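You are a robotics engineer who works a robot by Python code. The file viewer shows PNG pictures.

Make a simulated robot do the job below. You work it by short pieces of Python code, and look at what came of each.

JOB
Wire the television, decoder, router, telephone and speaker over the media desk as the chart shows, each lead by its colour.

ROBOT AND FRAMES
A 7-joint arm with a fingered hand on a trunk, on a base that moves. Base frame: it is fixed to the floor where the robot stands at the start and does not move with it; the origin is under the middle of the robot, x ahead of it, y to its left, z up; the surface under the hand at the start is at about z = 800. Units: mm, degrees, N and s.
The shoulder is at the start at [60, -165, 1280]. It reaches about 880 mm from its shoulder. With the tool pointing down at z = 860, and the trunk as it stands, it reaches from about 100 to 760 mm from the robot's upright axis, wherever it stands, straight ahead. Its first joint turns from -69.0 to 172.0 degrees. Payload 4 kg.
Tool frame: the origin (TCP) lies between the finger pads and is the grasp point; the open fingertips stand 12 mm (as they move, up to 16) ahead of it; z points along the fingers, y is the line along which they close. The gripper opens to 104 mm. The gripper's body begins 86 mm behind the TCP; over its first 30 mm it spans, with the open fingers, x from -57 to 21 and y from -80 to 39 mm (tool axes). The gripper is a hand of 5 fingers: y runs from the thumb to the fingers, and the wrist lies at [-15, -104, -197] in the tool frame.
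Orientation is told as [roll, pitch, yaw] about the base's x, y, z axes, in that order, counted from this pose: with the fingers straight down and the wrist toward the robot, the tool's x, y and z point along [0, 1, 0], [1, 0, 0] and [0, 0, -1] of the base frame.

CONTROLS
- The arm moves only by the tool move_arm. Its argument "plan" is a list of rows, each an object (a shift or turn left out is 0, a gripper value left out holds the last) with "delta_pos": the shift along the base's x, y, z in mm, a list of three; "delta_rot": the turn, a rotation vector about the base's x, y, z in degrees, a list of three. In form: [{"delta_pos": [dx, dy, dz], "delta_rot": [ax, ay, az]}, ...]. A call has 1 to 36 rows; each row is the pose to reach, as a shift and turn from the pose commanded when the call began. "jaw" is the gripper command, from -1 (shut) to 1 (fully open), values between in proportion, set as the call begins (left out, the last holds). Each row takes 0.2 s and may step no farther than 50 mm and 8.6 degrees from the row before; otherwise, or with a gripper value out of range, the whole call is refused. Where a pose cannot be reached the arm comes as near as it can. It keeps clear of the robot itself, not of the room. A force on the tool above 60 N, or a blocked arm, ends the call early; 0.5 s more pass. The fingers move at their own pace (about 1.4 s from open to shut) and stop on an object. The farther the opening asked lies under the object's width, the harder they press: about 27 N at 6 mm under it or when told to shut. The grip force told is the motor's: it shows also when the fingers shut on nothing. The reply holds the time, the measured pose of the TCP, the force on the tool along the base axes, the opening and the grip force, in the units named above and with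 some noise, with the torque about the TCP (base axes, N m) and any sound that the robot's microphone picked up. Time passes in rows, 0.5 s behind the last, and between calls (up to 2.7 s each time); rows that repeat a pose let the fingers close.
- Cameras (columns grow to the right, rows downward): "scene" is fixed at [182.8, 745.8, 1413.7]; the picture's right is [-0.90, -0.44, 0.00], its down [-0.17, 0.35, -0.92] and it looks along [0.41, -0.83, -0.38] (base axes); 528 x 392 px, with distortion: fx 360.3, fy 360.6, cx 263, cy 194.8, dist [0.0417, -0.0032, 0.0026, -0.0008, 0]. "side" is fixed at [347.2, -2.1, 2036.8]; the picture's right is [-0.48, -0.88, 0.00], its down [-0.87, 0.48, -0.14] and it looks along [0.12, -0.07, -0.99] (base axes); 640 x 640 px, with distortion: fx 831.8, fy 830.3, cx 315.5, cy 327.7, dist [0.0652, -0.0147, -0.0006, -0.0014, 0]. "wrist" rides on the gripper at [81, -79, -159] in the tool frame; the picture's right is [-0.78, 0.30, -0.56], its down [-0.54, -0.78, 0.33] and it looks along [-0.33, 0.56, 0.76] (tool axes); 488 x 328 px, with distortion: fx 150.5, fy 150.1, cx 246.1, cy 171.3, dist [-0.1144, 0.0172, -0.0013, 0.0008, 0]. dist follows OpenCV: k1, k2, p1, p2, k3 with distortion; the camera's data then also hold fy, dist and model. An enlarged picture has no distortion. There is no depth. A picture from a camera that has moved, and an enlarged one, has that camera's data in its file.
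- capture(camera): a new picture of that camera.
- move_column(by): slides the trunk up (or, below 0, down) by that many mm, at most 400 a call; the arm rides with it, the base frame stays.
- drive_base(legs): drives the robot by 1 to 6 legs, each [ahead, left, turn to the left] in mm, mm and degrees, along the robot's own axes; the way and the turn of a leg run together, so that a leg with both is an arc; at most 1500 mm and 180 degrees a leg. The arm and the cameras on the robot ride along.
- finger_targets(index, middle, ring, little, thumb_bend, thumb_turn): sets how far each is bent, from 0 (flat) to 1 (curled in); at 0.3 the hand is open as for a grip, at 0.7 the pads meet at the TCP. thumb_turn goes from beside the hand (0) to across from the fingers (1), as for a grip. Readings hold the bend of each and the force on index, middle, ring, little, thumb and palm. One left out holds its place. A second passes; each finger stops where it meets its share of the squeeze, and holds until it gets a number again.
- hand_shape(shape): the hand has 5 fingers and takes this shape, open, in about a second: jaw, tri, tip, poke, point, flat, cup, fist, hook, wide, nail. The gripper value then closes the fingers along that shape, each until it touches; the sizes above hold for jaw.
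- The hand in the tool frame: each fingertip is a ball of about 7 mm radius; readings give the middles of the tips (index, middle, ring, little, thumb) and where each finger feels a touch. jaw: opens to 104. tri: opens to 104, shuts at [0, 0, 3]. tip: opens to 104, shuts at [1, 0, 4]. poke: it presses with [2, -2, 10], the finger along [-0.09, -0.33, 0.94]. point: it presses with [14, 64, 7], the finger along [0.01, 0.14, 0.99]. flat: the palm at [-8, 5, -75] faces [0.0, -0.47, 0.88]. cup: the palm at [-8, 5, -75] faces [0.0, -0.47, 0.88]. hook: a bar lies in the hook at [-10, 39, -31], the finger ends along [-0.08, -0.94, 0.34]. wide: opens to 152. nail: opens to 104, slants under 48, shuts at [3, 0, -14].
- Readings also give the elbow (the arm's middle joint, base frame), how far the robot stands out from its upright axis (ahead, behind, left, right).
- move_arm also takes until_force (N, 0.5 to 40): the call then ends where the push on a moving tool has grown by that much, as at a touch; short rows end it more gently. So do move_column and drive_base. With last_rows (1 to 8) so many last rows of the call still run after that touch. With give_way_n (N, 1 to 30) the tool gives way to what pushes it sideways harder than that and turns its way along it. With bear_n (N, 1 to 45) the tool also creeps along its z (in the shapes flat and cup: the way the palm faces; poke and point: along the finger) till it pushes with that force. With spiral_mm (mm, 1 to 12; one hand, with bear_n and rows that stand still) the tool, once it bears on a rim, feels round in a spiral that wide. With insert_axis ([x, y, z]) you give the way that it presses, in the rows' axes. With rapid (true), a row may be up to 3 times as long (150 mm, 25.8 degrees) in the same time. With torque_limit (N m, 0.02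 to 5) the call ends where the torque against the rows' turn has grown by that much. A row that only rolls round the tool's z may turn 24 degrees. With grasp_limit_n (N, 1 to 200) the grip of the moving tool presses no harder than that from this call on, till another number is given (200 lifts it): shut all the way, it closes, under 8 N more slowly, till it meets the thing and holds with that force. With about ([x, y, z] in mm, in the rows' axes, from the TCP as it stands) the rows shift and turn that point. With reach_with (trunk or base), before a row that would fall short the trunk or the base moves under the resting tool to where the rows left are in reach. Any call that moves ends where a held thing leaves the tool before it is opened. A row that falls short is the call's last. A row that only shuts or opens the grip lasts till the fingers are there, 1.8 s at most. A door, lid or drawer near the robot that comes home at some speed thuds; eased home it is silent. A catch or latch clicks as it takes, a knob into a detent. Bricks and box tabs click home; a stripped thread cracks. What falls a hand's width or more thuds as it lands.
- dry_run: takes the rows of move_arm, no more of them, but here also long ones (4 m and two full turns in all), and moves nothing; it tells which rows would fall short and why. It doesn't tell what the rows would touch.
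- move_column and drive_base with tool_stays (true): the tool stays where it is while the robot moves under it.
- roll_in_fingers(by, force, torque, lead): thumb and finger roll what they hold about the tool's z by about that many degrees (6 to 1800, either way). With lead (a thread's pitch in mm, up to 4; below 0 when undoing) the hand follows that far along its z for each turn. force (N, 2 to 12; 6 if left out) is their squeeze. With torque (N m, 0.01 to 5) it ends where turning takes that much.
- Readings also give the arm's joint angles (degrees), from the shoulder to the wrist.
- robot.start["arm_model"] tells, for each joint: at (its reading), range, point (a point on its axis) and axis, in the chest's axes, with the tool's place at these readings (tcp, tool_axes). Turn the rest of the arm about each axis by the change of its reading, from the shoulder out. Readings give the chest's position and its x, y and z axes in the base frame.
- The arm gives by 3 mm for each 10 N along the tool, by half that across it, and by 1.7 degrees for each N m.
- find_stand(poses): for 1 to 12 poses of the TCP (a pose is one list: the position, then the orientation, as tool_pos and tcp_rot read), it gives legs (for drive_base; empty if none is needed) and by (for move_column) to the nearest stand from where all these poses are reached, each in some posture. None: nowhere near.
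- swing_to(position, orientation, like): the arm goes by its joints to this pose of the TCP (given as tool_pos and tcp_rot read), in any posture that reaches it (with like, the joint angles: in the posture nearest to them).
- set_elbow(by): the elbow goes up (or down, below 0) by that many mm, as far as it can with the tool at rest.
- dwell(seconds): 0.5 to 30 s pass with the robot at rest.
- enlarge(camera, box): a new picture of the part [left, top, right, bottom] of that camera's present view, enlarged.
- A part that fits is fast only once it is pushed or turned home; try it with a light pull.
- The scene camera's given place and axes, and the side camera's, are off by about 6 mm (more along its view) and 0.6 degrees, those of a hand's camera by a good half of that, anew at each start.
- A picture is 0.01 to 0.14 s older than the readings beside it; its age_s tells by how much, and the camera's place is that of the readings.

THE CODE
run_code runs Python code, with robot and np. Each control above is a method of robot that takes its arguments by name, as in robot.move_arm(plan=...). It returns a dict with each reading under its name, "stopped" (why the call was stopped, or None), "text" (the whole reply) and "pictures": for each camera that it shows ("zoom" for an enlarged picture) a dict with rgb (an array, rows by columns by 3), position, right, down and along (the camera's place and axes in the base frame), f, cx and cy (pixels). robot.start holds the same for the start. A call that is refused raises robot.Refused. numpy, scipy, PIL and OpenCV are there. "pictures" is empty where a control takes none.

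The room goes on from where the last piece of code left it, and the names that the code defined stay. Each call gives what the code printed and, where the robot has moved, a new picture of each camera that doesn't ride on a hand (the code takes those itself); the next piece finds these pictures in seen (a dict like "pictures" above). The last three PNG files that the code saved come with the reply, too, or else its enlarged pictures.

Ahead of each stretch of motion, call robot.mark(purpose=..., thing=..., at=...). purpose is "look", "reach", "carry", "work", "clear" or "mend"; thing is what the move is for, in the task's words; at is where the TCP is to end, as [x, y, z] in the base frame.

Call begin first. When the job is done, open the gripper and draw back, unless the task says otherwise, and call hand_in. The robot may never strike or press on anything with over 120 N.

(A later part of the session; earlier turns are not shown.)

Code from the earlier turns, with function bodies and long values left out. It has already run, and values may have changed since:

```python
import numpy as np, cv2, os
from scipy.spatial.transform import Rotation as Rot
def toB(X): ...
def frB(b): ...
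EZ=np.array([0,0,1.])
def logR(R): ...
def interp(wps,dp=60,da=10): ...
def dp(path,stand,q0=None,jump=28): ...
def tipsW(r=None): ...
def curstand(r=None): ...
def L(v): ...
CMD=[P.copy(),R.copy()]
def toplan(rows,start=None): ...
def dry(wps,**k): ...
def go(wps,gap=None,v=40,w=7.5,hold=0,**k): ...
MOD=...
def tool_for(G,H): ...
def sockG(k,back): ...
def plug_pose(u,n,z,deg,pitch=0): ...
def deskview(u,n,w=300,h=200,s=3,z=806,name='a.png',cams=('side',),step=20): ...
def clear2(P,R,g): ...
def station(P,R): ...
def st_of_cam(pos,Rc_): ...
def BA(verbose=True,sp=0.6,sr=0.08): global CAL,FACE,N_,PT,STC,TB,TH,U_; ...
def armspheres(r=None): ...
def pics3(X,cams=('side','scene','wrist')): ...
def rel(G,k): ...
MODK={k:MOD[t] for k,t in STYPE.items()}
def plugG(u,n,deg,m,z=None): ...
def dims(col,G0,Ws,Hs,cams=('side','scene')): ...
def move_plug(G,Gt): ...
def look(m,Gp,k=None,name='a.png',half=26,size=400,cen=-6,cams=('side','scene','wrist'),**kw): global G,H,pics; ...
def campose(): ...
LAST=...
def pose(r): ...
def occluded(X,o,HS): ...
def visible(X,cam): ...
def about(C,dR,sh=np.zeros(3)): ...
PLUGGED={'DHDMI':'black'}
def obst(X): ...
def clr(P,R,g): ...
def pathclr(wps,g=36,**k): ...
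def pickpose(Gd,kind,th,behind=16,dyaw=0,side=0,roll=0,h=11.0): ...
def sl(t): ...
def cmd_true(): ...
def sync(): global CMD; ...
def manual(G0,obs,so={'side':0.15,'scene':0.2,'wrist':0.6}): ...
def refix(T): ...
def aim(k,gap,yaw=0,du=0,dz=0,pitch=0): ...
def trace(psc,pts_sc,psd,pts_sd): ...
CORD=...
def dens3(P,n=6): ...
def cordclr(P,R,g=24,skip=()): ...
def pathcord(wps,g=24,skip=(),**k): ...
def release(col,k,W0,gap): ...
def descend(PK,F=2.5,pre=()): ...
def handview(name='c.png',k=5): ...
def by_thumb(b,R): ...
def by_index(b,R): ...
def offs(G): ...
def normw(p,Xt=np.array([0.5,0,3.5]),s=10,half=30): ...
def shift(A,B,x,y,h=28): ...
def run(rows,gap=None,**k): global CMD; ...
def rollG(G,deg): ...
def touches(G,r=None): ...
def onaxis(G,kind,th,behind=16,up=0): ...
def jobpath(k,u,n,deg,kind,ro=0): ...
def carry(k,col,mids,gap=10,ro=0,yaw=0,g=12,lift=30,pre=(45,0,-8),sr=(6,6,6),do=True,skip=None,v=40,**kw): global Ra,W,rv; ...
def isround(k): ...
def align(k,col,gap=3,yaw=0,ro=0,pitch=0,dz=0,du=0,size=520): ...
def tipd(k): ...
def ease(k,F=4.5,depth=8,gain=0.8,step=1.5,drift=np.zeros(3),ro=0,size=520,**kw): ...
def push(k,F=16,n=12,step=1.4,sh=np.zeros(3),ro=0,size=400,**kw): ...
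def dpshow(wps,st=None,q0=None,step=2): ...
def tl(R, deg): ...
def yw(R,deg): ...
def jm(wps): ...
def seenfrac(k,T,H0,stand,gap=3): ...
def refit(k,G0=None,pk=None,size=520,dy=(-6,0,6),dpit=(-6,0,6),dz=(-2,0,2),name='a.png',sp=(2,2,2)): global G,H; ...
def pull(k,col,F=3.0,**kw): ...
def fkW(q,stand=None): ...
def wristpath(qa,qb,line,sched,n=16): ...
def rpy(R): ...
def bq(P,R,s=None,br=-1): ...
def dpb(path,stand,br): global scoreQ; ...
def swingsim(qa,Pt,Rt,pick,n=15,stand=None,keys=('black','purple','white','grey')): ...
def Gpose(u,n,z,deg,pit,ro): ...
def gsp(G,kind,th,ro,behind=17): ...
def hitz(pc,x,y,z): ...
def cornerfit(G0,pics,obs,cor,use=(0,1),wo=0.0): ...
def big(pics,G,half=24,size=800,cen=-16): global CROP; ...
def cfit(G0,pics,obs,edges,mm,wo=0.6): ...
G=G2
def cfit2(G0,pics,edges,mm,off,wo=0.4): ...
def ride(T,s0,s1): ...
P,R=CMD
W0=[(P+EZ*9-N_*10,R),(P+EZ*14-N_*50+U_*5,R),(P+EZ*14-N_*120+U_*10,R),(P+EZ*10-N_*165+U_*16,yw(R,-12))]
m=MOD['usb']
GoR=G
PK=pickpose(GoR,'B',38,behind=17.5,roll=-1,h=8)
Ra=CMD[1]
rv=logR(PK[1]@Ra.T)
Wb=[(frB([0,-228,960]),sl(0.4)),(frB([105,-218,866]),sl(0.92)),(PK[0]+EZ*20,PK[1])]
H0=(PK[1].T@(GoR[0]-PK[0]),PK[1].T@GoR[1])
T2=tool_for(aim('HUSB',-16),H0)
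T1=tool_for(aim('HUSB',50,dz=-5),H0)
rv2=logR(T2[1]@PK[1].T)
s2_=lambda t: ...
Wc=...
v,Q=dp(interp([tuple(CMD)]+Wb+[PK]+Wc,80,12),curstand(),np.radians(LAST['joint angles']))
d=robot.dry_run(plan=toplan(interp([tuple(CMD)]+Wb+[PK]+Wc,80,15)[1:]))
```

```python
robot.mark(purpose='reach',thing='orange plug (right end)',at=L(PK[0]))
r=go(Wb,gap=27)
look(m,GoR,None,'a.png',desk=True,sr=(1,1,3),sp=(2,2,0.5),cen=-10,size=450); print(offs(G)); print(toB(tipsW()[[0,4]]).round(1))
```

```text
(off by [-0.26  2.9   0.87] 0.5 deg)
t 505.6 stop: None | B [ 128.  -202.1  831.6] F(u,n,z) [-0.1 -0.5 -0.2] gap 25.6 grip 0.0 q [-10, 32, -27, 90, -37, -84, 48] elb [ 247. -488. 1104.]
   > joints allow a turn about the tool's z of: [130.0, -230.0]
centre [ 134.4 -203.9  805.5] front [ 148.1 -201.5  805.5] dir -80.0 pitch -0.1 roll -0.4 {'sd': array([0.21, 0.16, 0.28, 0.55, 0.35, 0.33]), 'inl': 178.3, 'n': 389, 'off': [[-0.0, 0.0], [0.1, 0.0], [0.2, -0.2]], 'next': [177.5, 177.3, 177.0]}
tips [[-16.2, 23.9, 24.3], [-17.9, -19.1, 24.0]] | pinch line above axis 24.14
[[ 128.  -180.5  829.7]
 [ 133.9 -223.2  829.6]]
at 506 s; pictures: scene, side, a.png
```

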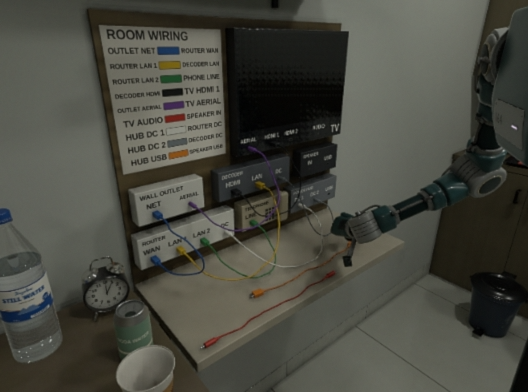

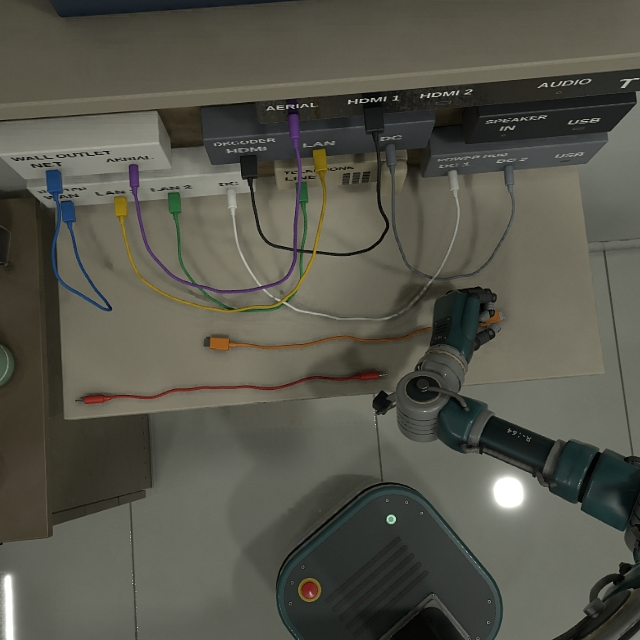

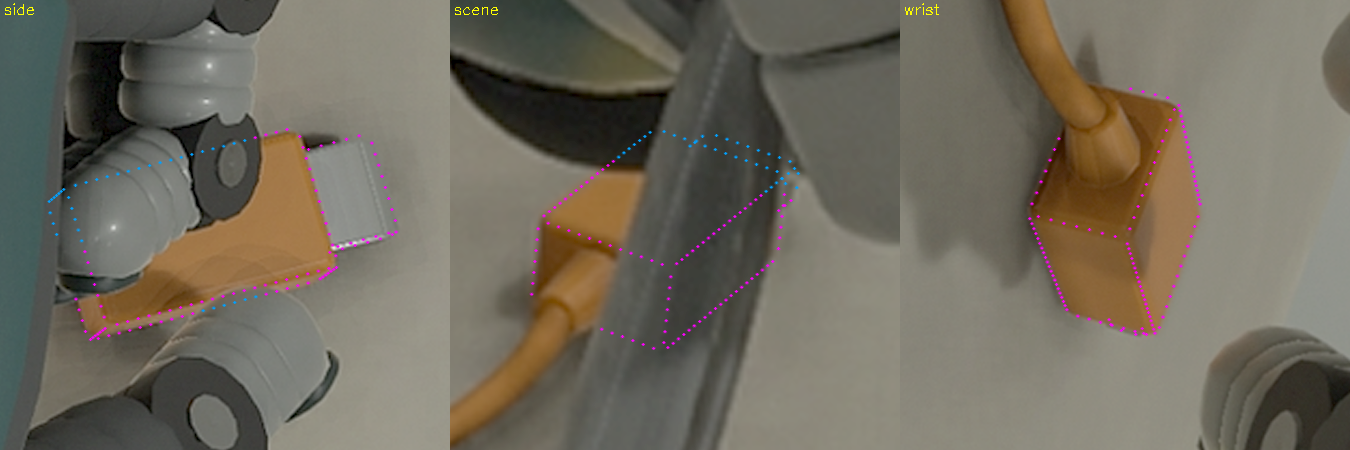

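```python
GoR=G; PK=pickpose(GoR,'B',38,behind=17.5,roll=-1,h=7.6)
r=descend(PK,F=3)
if r['stopped'] and toB(tipsW()[[0,4]])[:,2].max()<811:
    P,R=CMD; r=run([(P-EZ*0.8,R)]*4,gap=0,grasp_limit_n=22); print(r['finger forces'])
look(m,GoR,None,'a.png',sr=(3,3,4),sp=(2,2,0.5),cen=-10,size=450); print(offs(G),touches(G))
```

```text
(off by [-1.37  1.18  2.87] 0.6 deg)
t 506.5 stop: None | B [ 127.  -205.3  816.7] F(u,n,z) [-0.1  0.1 -0.6] gap 25.6 grip 0.0 q [-9, 30, -28, 87, -38, -83, 50] elb [ 239. -489. 1100.]
   > joints allow a turn about the tool's z of: [110.0, -190.0]
   (resynced, off by 6.9 mm 0.3 deg)
t 508.7 stop: stopped in row 9: the force on the tool changed by as much as was asked; the commanded pose now lies on the row's line, as far along as the tool got | B [ 126.6 -202.7  809.3] F(u,n,z) [-0.6 -0.5  2.7] gap 26.1 grip 0.1 q [-9, 30, -28, 85, -39, -82, 51] elb [ 233. -486. 1096.]
   > touch: [-, -, -, -, [3.5, -24.2, 11.7]]
   > joints allow a turn about the tool's z of: [100.0, -180.0]
   > stopped in row 9: the force on the tool changed by as much as was asked; the commanded pose now lies on the row's line, as far along as the tool got
[0.0, 0.1, 0.0, 0.0, 2.2, 0.0] [[126.5, -181.2, 807.4], [133.1, -223.9, 807.5]]
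   (off by [-0.64  3.25  2.3 ] 0.5 deg)
t 510.2 stop: None | B [ 127.8 -203.2  810.8] F(u,n,z) [-0.2  1.5  3.8] gap 8.7 grip 22.2 q [-9, 30, -28, 85, -39, -82, 51] elb [ 233. -486. 1096.]
   > mean force: [0.73, -0.42, 3.74]
   > touch: [[1.0, 9.7, 5.0], -, -, -, [-2.0, -8.9, 3.2]]
   > joints allow a turn about the tool's z of: [100.0, -180.0]
[25.6, 0.0, 0.0, 0.0, 21.8, 0.0]
centre [ 133.4 -201.6  806.4] front [ 147.3 -199.5  806. ] dir -81.3 pitch -1.7 roll -0.8 {'sd': array([0.22, 0.19, 0.37, 0.83, 0.55, 0.43]), 'inl': 87.0, 'n': 176, 'off': [[-0.0, 0.0], [0.6, 0.0]], 'next': [86.5, 75.6, 69.6]}
tips [[-17.3, 12.2, 1.9], [-17.0, -13.9, 3.3]] | pinch line above axis 2.54 [[-16.7, 9.1, 0.8], [-16.0, -9.6, 3.6]]
at 510 s; pictures: scene, side, a.png
```

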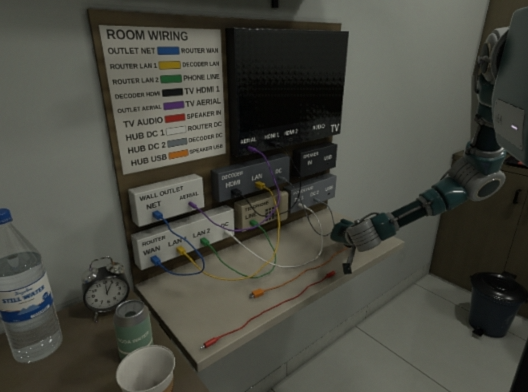

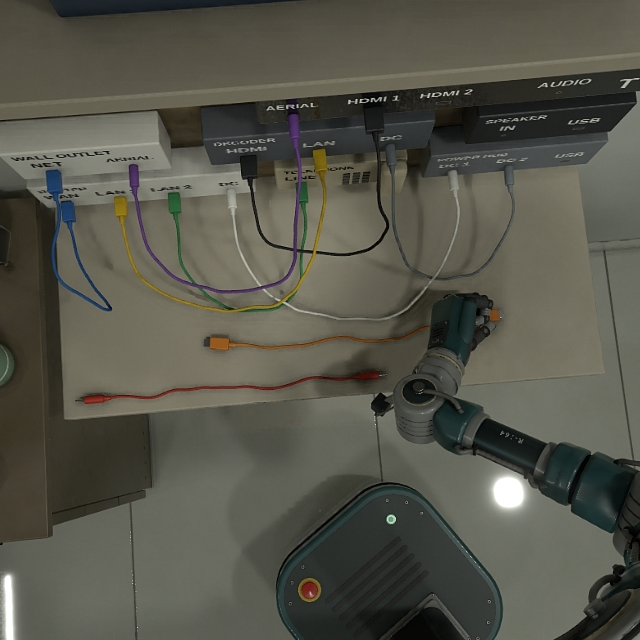

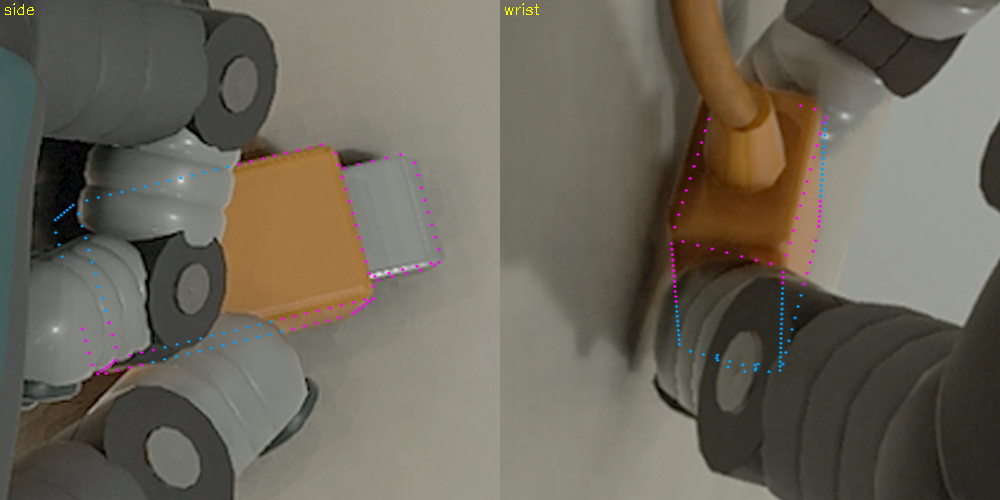

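```python
carry('HUSB','orange',[((195,-245,838),0.08),((268,-243,856),0.38),((256,-155,882),0.85)],lift=18,pre=(45,0,-4),gap=11,v=32)
```

```text
turn 81 [126.2, 142.3, 154.5, 164.2, 169.3, 175.5, 179.6, 171.0, 158.9, 145.6, 131.9, 115.5, 93.4, 69.4, 47.6, 35.6, 26.6]
{'black': [139, 165, 192, 218, 238, 259, 276, 277, 274, 273, 272, 272, 269, 265, 266, 269, 271], 'purple': [210, 240, 274, 307, 334, 355, 372, 373, 371, 370, 370, 370, 368, 365, 366, 369, 370], 'blue': [326, 358, 395, 433, 476, 519, 547, 552, 554, 558, 562, 567, 569, 571, 576, 580, 583], 'grey': [21, 43, 65, 84, 99, 116, 129, 126, 118, 109, 99, 88, 73, 61, 53, 48, 47], 'white': [42, 69, 98, 123, 145, 167, 183, 180, 174, 168, 161, 154, 142, 132, 126, 124, 123], 'green': [186, 219, 255, 283, 309, 334, 355, 359, 360, 359, 356, 352, 346, 340, 337, 335, 335], 'yellow': [177, 209, 240, 269, 293, 317, 336, 340, 339, 339, 339, 338, 332, 326, 322, 322, 322]}
margin 31.5 [  33.   75. -108.   58. -112.  -52.  141.]
17 rows: every row is in reach
   (off by [ 0.91  2.62 -1.14] 0.4 deg)
t 514.7 stop: None | B [248.3 -37.4 892.9] F(u,n,z) [-0.2 -0.6  0. ] gap 10.2 grip 9.4 q [-10, 72, -44, 60, -139, -41, 149] elb [ 350. -376. 1278.]
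   > touch: [[0.9, 7.6, 3.3], -, -, -, [-0.3, -9.2, 2.3]]
   > joints allow a turn about the tool's z of: [360.0, -30.0]
[10.5, 0.0, 0.0, 0.0, 10.3, 0.0]
tip du 3.01 dn -7.73 dz 0.64 | yaw 0.8 pitch 2.8 roll -1.7 {'sd': array([0.18, 0.2 , 0.29, 0.79, 0.44, 0.63]), 'inl': 121.9, 'n': 217, 'off': [[-0.0, -0.0], [0.1, 0.0], [0.0, 0.3]], 'next': [121.8, 120.6, 120.4]}
tips [[-18.1, 13.6, 0.4], [-18.2, -12.8, 1.3]] | pinch line above axis 0.87 [[-18.4, 9.4, 1.7], [-18.5, -7.5, 2.1]]
at 515 s; pictures: scene, side, a.png
```

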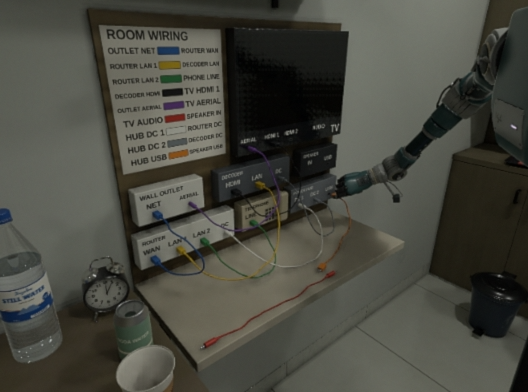

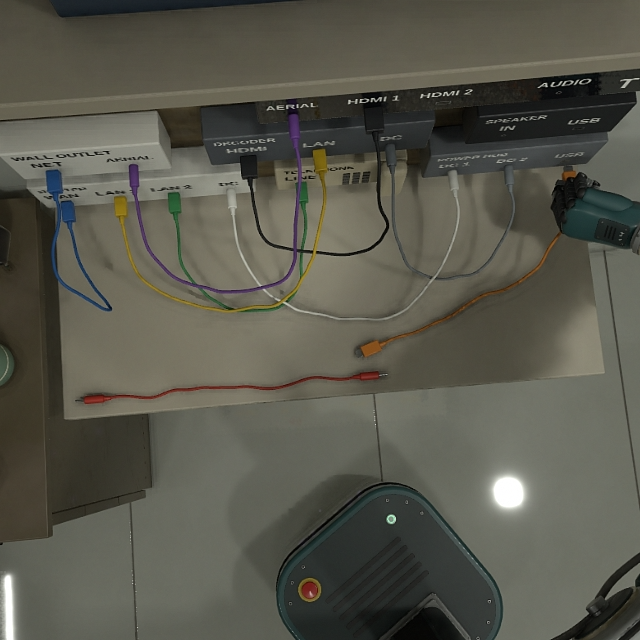

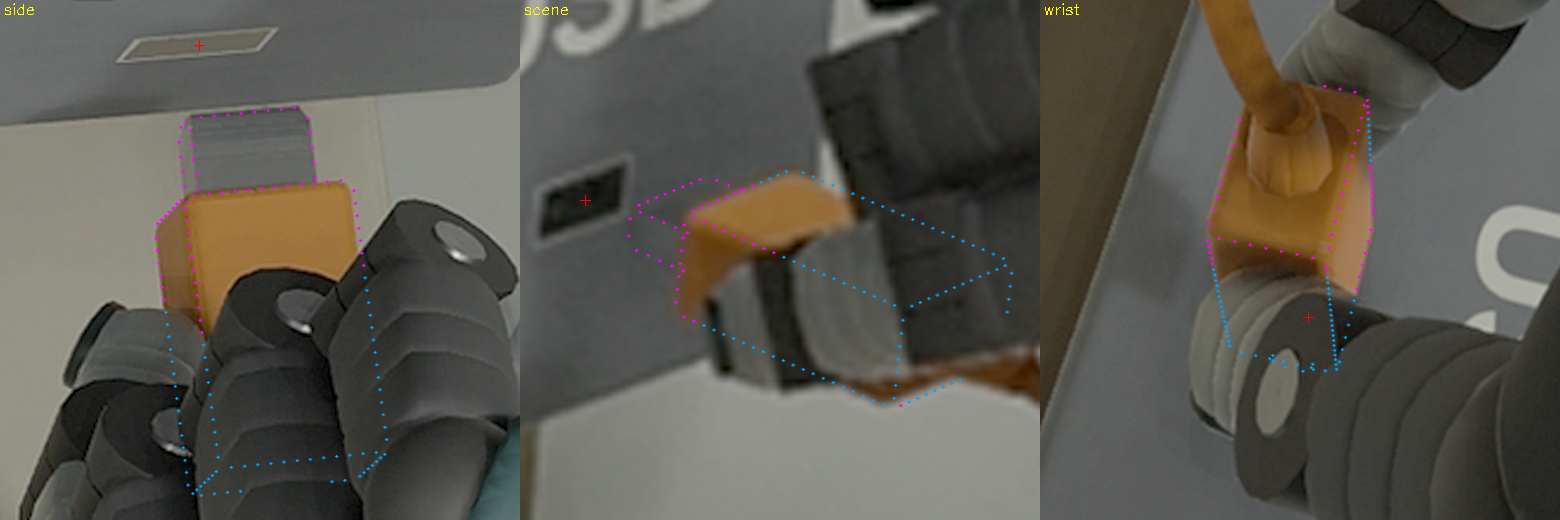

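```python
align('HUSB','orange',3.2,size=520)
P,R=CMD; print(robot.dry_run(plan=toplan([(P+N_*i,R) for i in (8,16,24)]))['text'].split('\n')[0])
```

```text
(off by [-0.96  2.74  1.13] 0.2 deg)
t 515.3 stop: None | B [243.1 -32.5 896. ] F(u,n,z) [ 0.7 -0.4 -0.3] gap 10.2 grip 9.5 q [-7, 73, -46, 59, -142, -41, 155] elb [ 350. -373. 1282.]
   > touch: [[0.8, 6.7, 4.0], -, -, -, [0.4, -9.6, 2.9]]
   > joints allow a turn about the tool's z of: [360.0, -30.0]
tip du -0.80 dn -3.06 dz 1.07 | yaw -0.2 pitch -0.5 roll 0.1 {'sd': array([0.2 , 0.21, 0.28, 0.74, 0.36, 0.68]), 'inl': 116.5, 'n': 217, 'off': [[0.0, -0.0], [0.0, 0.0], [-0.0, -0.2]], 'next': [116.2, 116.0, 115.8]}
tips [[-18.3, 14.6, 1.3], [-18.1, -11.8, 2.3]] | pinch line above axis 1.86 [[-17.9, 9.5, 2.2], [-18.4, -6.8, 2.2]]
every row is in reach
at 515 s; pictures: scene, side, a.png
```

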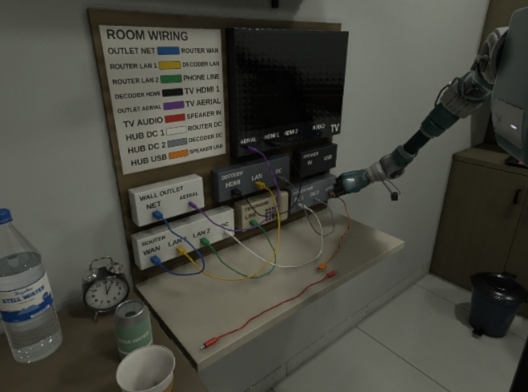

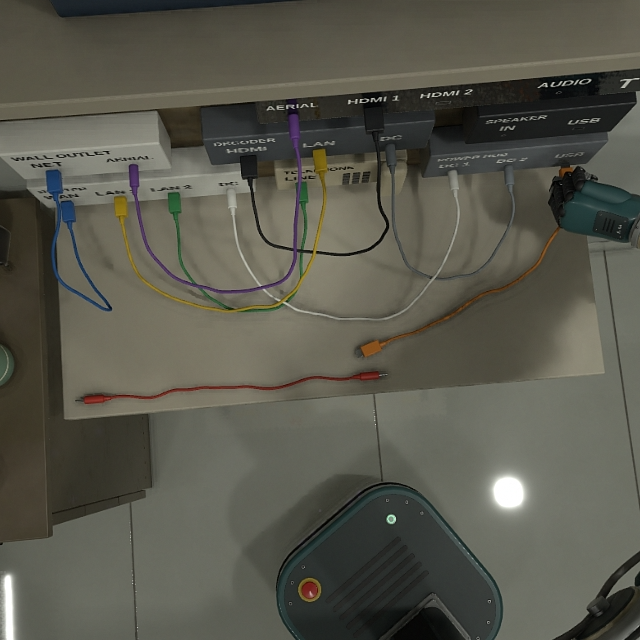

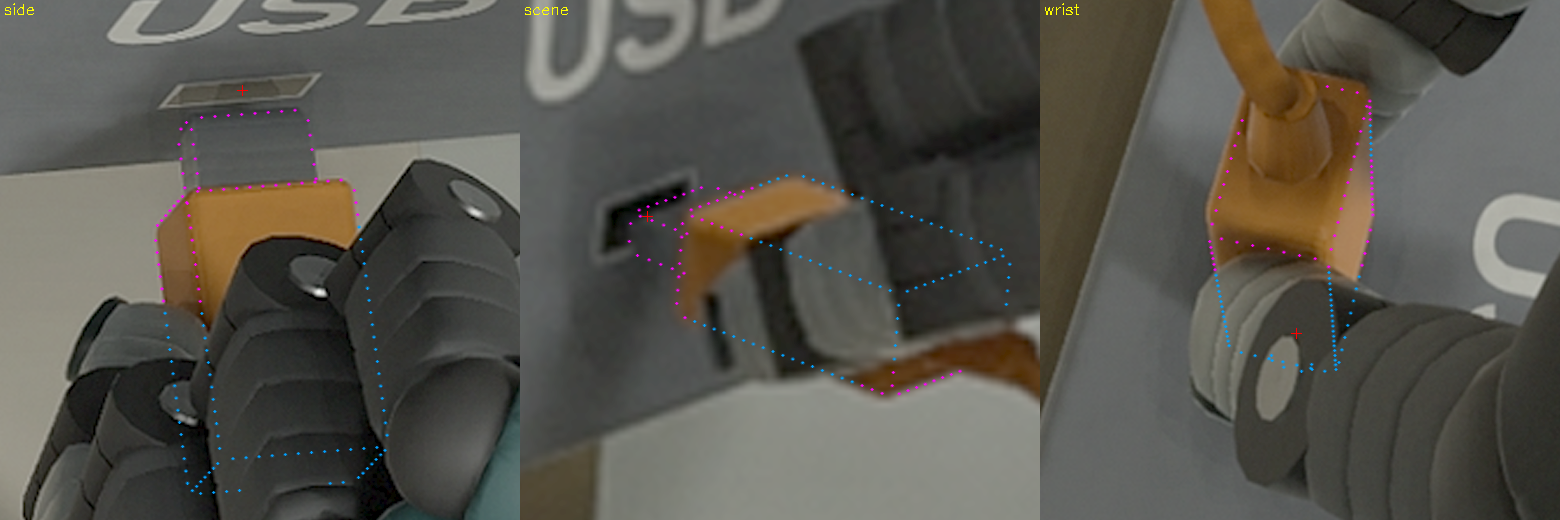

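```python
ease('HUSB',F=4.5,depth=6.5,gain=0.7,size=520,jaw=-1,grasp_limit_n=22)
```

```text
(resynced, off by 2.1 mm 0.2 deg)
t 517.3 stop: stopped in row 7: the force on the tool changed by as much as was asked; the commanded pose now lies on the row's line, as far along as the tool got | B [244.4 -26.2 895.6] F(u,n,z) [ 0.2 -1.7 -0.7] gap 8.7 grip 19.7 q [-1, 73, -53, 57, -140, -42, 155] elb [ 339. -365. 1280.]
   > touch: [[0.9, 8.5, 3.2], -, -, -, [1.3, -9.2, 3.1]]
   > joints allow a turn about the tool's z of: [360.0, -30.0]
   > stopped in row 7: the force on the tool changed by as much as was asked; the commanded pose now lies on the row's line, as far along as the tool got
[20.1, 0.0, 0.0, 0.1, 20.4, 0.0]
tip du -0.07 dn 2.21 dz 0.67 | yaw -3.1 pitch 0.1 roll 3.2 {'sd': array([0.2 , 0.24, 0.28, 0.83, 0.4 , 0.72]), 'inl': 103.9, 'n': 176, 'off': [[0.0, 0.0], [-0.0, 0.1], [0.4, 0.1]], 'next': [103.7, 103.5, 102.9]}
tips [[-17.1, 11.9, 1.6], [-16.8, -12.7, 2.5]] | pinch line above axis 2.06 [[-18.1, 9.6, 2.5], [-17.3, -8.1, 2.1]]
at 517 s; pictures: scene, side, a.png
```

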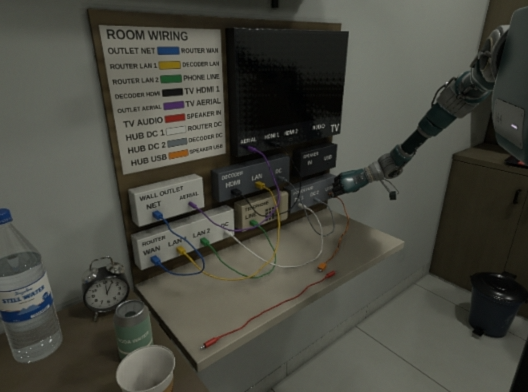

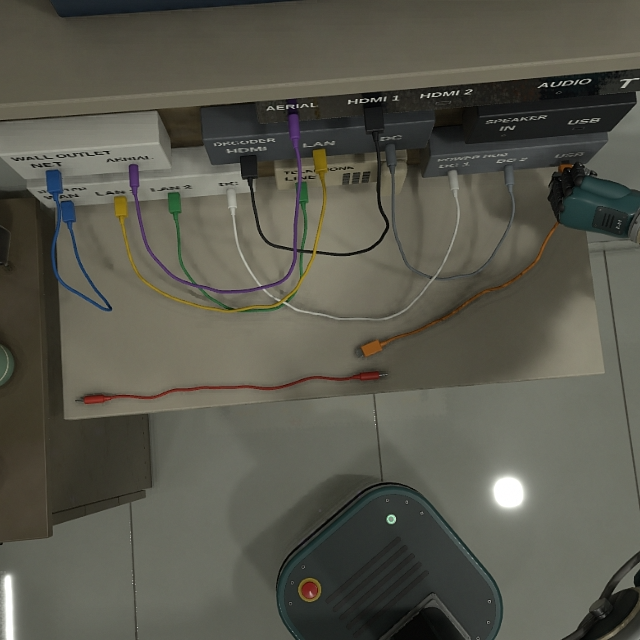

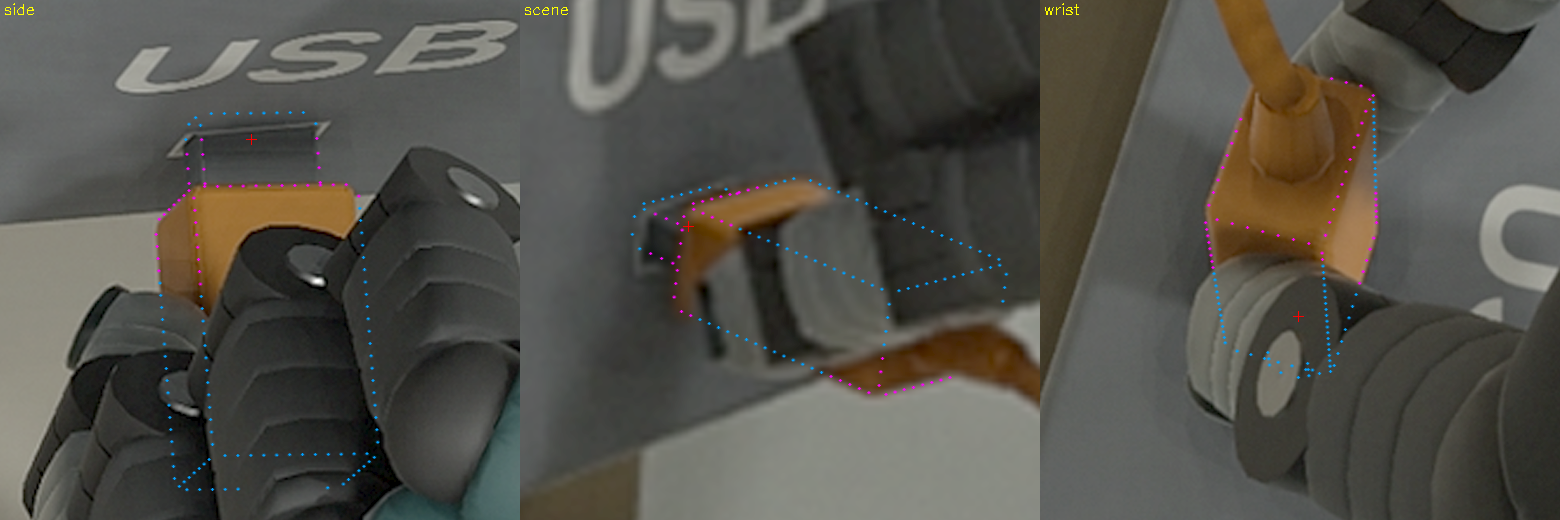

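```python
ok=push('HUSB',F=15,n=12,step=1.4,sh=U_*1.5-EZ*0.8,grasp_limit_n=26,size=450)
if ok:
    r=pull('HUSB','orange')
    look(m,aim('HUSB',-m['l']+0.2),'HUSB','b.png',sr=(3,3,3),sp=(2.5,0.8,0.8),size=420)
```

```text
(resynced, off by 10.7 mm 0.7 deg)
t 520.5 stop: stopped in row 12: the force on the tool changed by as much as was asked; the commanded pose now lies on the row's line, as far along as the tool got | B [245.7 -20.1 893.5] F(u,n,z) [-0.5 -6.1  0.2] gap 7.3 grip 25.9 q [6, 73, -62, 54, -138, -43, 156] elb [ 335. -355. 1281.]
   > touch: [[0.8, 8.0, 4.0], -, -, -, [-0.4, -9.4, 3.1]]
   > joints allow a turn about the tool's z of: [360.0, -30.0]
   > heard: snap
   > stopped in row 12: the force on the tool changed by as much as was asked; the commanded pose now lies on the row's line, as far along as the tool got
[26.4, 0.0, 0.0, 0.1, 26.5, 0.0]
tip du -0.18 dn 10.07 dz 0.15 | yaw 0.5 pitch 1.3 roll 0.9 {'sd': array([0.49, 0.27, 0.37, 1.1 , 0.7 , 0.96]), 'inl': 52.5, 'n': 102, 'off': [[-0.0, 0.0], [-0.0, -0.0], [-0.2, -0.0]], 'next': [52.3, 51.5, 51.3]}
tips [[-18.2, 12.0, 1.0], [-18.9, -12.9, 1.8]] | pinch line above axis 1.37 [[-18.6, 9.2, 1.3], [-18.4, -8.3, 2.1]]
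   (off by [-1.62  3.64  0.48] 0.4 deg)
t 521.8 stop: None | B [244.5 -22.1 893.8] F(u,n,z) [ 0.2  4.  -2. ] gap 7.8 grip 26.0 q [4, 73, -61, 56, -136, -43, 154] elb [ 336. -356. 1286.]
   > touch: [[0.9, 8.1, 4.5], -, -, -, [-1.1, -8.8, 3.0]]
   > joints allow a turn about the tool's z of: [360.0, -30.0]
tip du 0.25 dn 10.33 dz 0.37 | yaw -1.6 pitch 0.3 roll -1.8 {'sd': array([0.62, 0.27, 0.37, 1.02, 0.81, 1.1 ]), 'inl': 55.1, 'n': 103, 'off': [[0.0, -0.0], [-0.0, -0.0], [-0.1, -0.2]], 'next': [55.1, 55.1, 54.3]}
at 522 s; pictures: scene, side, a.png, b.png
```

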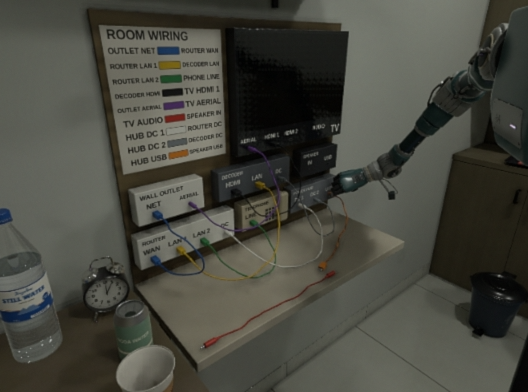

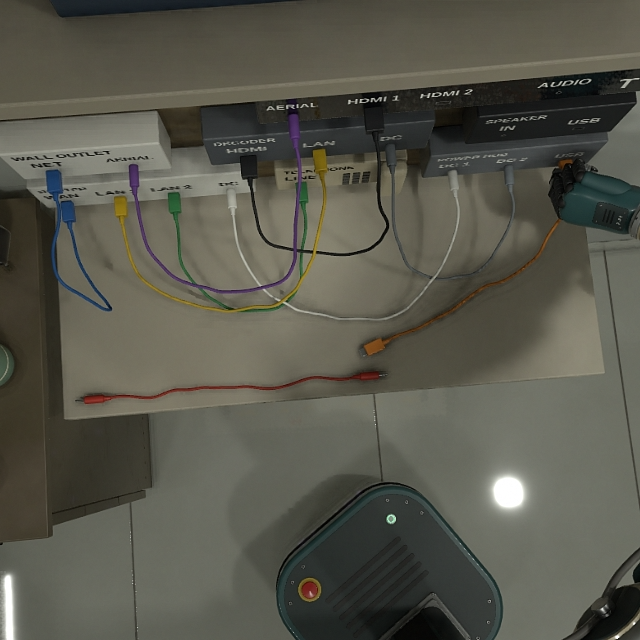

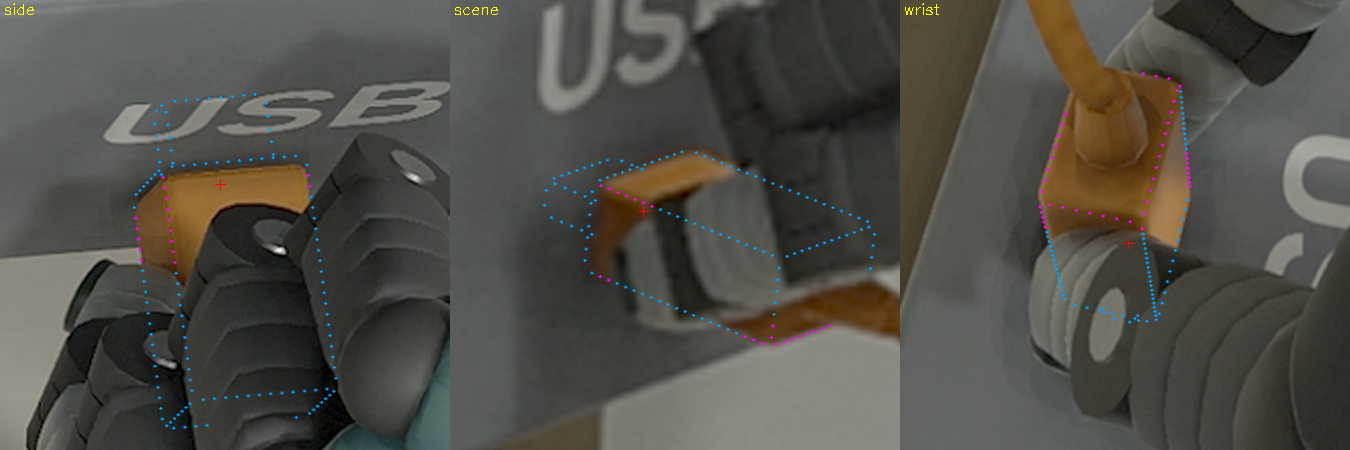

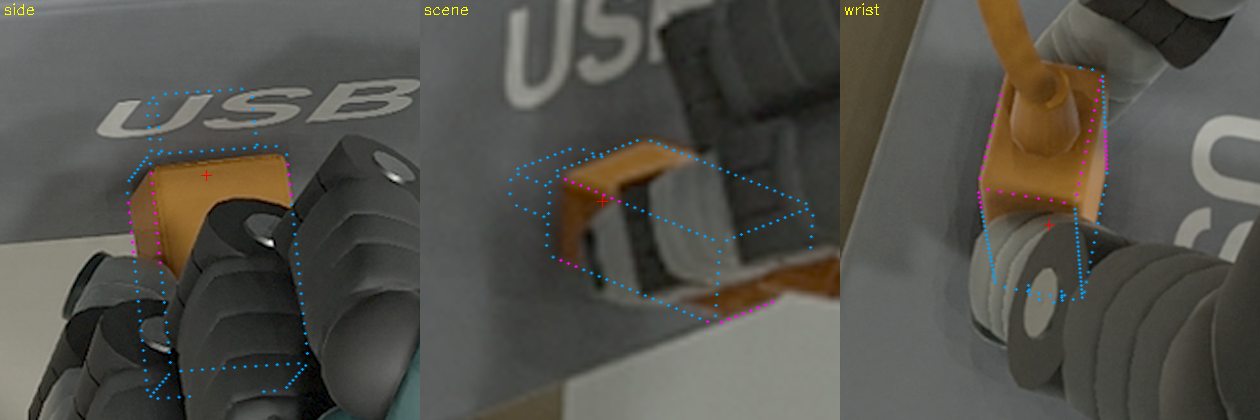

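```python
PLUGGED['HUSB']='orange'
look(m,plugG(-52,-231,108,m),None,'a.png',cams=('side','scene'),desk=True,hand=False,sr=(2,3,8),sp=(6,6,0.7),cen=-10,jp=3); GoL=G
CORD['orange']=np.array([[247,-40,890],[243,-75,878],[215,-120,850],[160,-160,818],[90,-183,803],[20,-210,802],[-25,-222,805]])
P,R=CMD
W0=[(P+EZ*10-N_*9,R),(P+EZ*28-N_*45,R),(P+EZ*45-N_*110-U_*8,R)]
PK=pickpose(GoL,'A',52,behind=16.5,roll=1.5,h=9.3,side=2)
Ra=R; rv=logR(PK[1]@Ra.T); print(np.degrees(rv),np.degrees(np.linalg.norm(rv)),toB(PK[0]))
Wb=[(frB([190,-205,935]),sl(0.25)),(frB([60,-238,900]),sl(0.7)),(frB([-35,-232,855]),sl(0.97)),(PK[0]+EZ*20,PK[1])]
print(pathclr(W0+Wb,g=26)); print({k:min(v) for k,v in pathcord(Wb,g=26,start=W0[-1]).items()})
H0=(PK[1].T@(GoL[0]-PK[0]),PK[1].T@GoL[1]); T2=tool_for(aim('SUSB',-16),H0); T1=tool_for(aim('SUSB',50,dz=-5),H0)
rv2=logR(T2[1]@PK[1].T); s2_=lambda t: Rot.from_rotvec(rv2*t).as_matrix()@PK[1]
Wc=[(PK[0]+EZ*25,PK[1]),(frB([60,-235,920]),s2_(0.3)),(frB([200,-170,995]),s2_(0.8)),T1,T2]
v,Q=dp(interp([tuple(CMD)]+W0+Wb+[PK]+Wc,80,12),curstand(),np.radians(LAST['joint angles'])); print(v,None if Q is None else Q[::3].round().astype(int).tolist())
pp=interp([tuple(CMD)]+W0+Wb+[PK]+Wc,80,15)[1:]; d=robot.dry_run(plan=toplan(pp)); print(len(pp),d['text'].split('\n')[0])
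print(bq(*T2),seenfrac('SUSB',tool_for(aim('SUSB',3),H0),H0,curstand()))
```

```text
centre [ -44.7 -233.8  805.9] front [ -57.9 -238.5  805.6] dir 109.6 pitch -1.1 roll -1.5 {'sd': array([0.39, 0.18, 0.37, 0.7 , 0.94, 0.4 ]), 'inl': 114.1, 'n': 358, 'off': [[-0.0, -0.0], [0.0, -0.0]], 'next': [86.0, 61.1, 37.5]}
[ 78.17  52.34 -53.28] 108.12093089753738 [ -40.46 -230.08  811.99]
[2.1, 24.2, 59.4, 88.4, 107.1, 121.4, 136.5, 146.0, 150.2, 154.9, 156.1, 154.3, 150.5, 147.8, 143.7, 137.6, 129.2, 125.7, 126.2, 126.0]
{'black': 82, 'purple': 176, 'blue': 313, 'grey': 18, 'white': 21, 'green': 107, 'yellow': 117, 'orange': 25}
-99.0 [[56, 67, -147, 54, 85, 61, -34], [138, 145, -145, 86, -58, 40, 30], [-20, 93, -60, 102, 88, 47, -44], [69, 87, -142, 106, 99, 35, -28], [167, 106, 135, 102, -70, -15, 159], [63, 54, -145, 88, 112, 41, 31], [169, 115, 136, 99, 129, 16, -16], [67, 81, -143, 117, 144, 59, 14], [-54, 90, -11, 123, -10, -70, -165], [-64, 104, 11, 109, -148, 73, 21]]
24 every row is in reach
(36, [4, 20, 30, 96, -24, -79, 109]) [[-25, -20, -3], [4, -1, 4]]
at 522 s; pictures: scene, side, a.png
```

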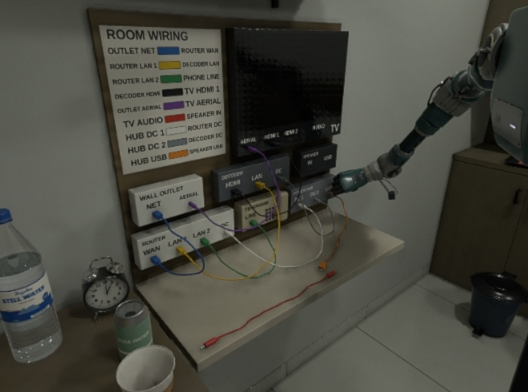

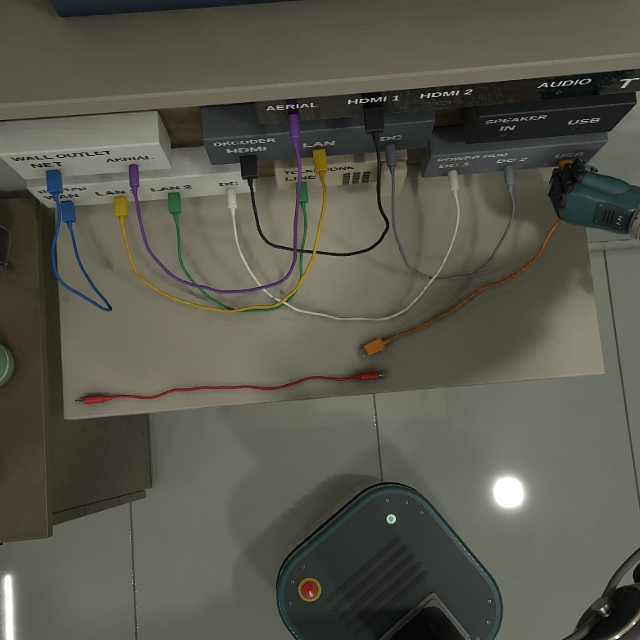

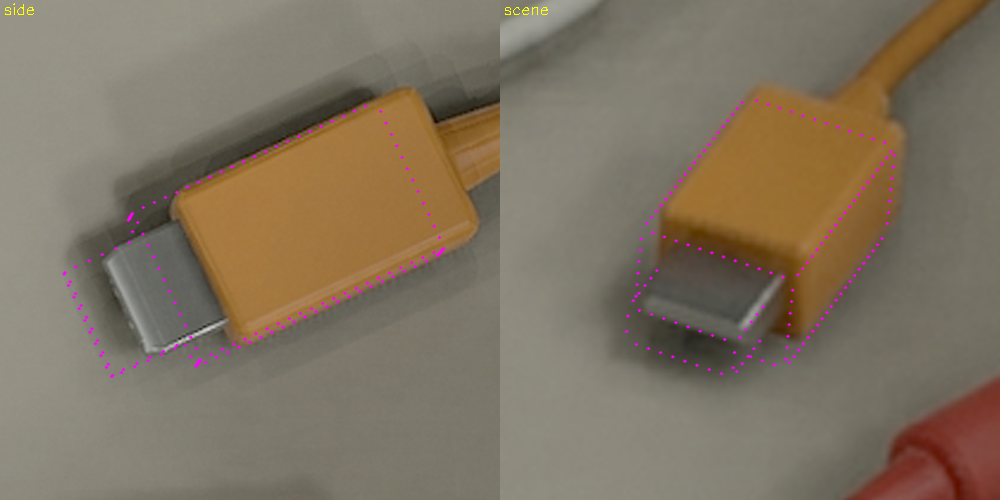

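```python
r=release('orange','HUSB',W0,27)
look(m,aim('HUSB',-m['l']+0.2),'HUSB','b.png',sr=(3,3,3),sp=(2.5,0.8,0.8),size=360)
look(m,plugG(-40.5,-232.3,110,m),None,'a.png',cams=('side','scene'),desk=True,hand=False,sr=(2,3,8),sp=(4,4,0.7),cen=-10); GoL=G
PK=pickpose(GoL,'A',52,behind=16.5,roll=1.5,h=9.3,side=2)
Ra=CMD[1]; rv=logR(PK[1]@Ra.T)
Wb=[(frB([190,-205,935]),sl(0.25)),(frB([60,-238,900]),sl(0.7)),(frB([-30,-232,855]),sl(0.97)),(PK[0]+EZ*20,PK[1])]
pp=interp([tuple(CMD)]+Wb+[PK],50,7)
v,Q=dp(pp,curstand(),np.radians(LAST['joint angles'])); print(v,None if Q is None else Q[::2].round().astype(int).tolist())
print([bq(*p) for p in pp[::3]])
print(toB(PK[0]+np.array(LAST['fingertips'])[[0,4]]@PK[1].T).round(1).tolist())
```

```text
(off by [-0.36  1.81  0.08] 0.2 deg)
t 526.6 stop: None | B [ 237.8 -133.9  938.4] F(u,n,z) [ 0.  -0.5 -0.3] gap 30.9 grip 0.1 q [-14, 90, -63, 88, -104, -51, 124] elb [ 362. -360. 1380.]
   > joints allow a turn about the tool's z of: [340.0, -120.0]
tip du -0.59 dn 8.59 dz 0.46 | yaw 0.4 pitch -1.5 roll -2.2 {'sd': array([0.2 , 0.19, 0.25, 0.54, 0.34, 0.34]), 'inl': 220.7, 'n': 401, 'off': [[0.1, 0.0], [-0.1, 0.1], [0.7, -0.7]], 'next': [200.5, 199.1, 198.7]}
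centre [ -40.5 -232.2  805.6] front [ -53.6 -237.1  806. ] dir 110.5 pitch 1.6 roll -1.0 {'sd': array([0.2 , 0.15, 0.32, 0.63, 0.59, 0.29]), 'inl': 179.5, 'n': 358, 'off': [[-0.0, 0.0], [0.0, -0.0]], 'next': [178.0, 177.6, 177.5]}
-99.0 [[139, 145, -145, 86, -58, 40, 30], [24, 92, -102, 95, 80, 47, -50], [-21, 93, -59, 102, 88, 47, -45], [-9, 91, -66, 105, 92, 39, -37], [169, 92, 120, 106, -84, -32, 150], [155, 98, 141, 106, -79, -23, 155], [169, 102, 130, 104, -74, -18, 161], [166, 112, 141, 99, -63, -7, 155], [170, 120, 143, 93, -7, -2, 106], [58, 52, -142, 83, 108, 41, 35]]
[(31, [-23, 18, 53, 86, 90, -64, -141]), (39, [31, 92, -108, 99, -97, -45, 133]), (30, [-36, 17, 40, 105, 82, -50, -85]), (38, [-24, 85, -43, 106, 98, 27, -27]), (40, [36, 80, -104, 104, 107, 27, -12]), (48, [30, 71, -94, 96, 106, 21, 5]), (61, [19, 61, -81, 83, 88, 17, 28])]
[[-45.4, -209.7, 808.1], [-30.3, -249.3, 810.4]]
at 527 s; pictures: scene, side, b.png, a.png
```

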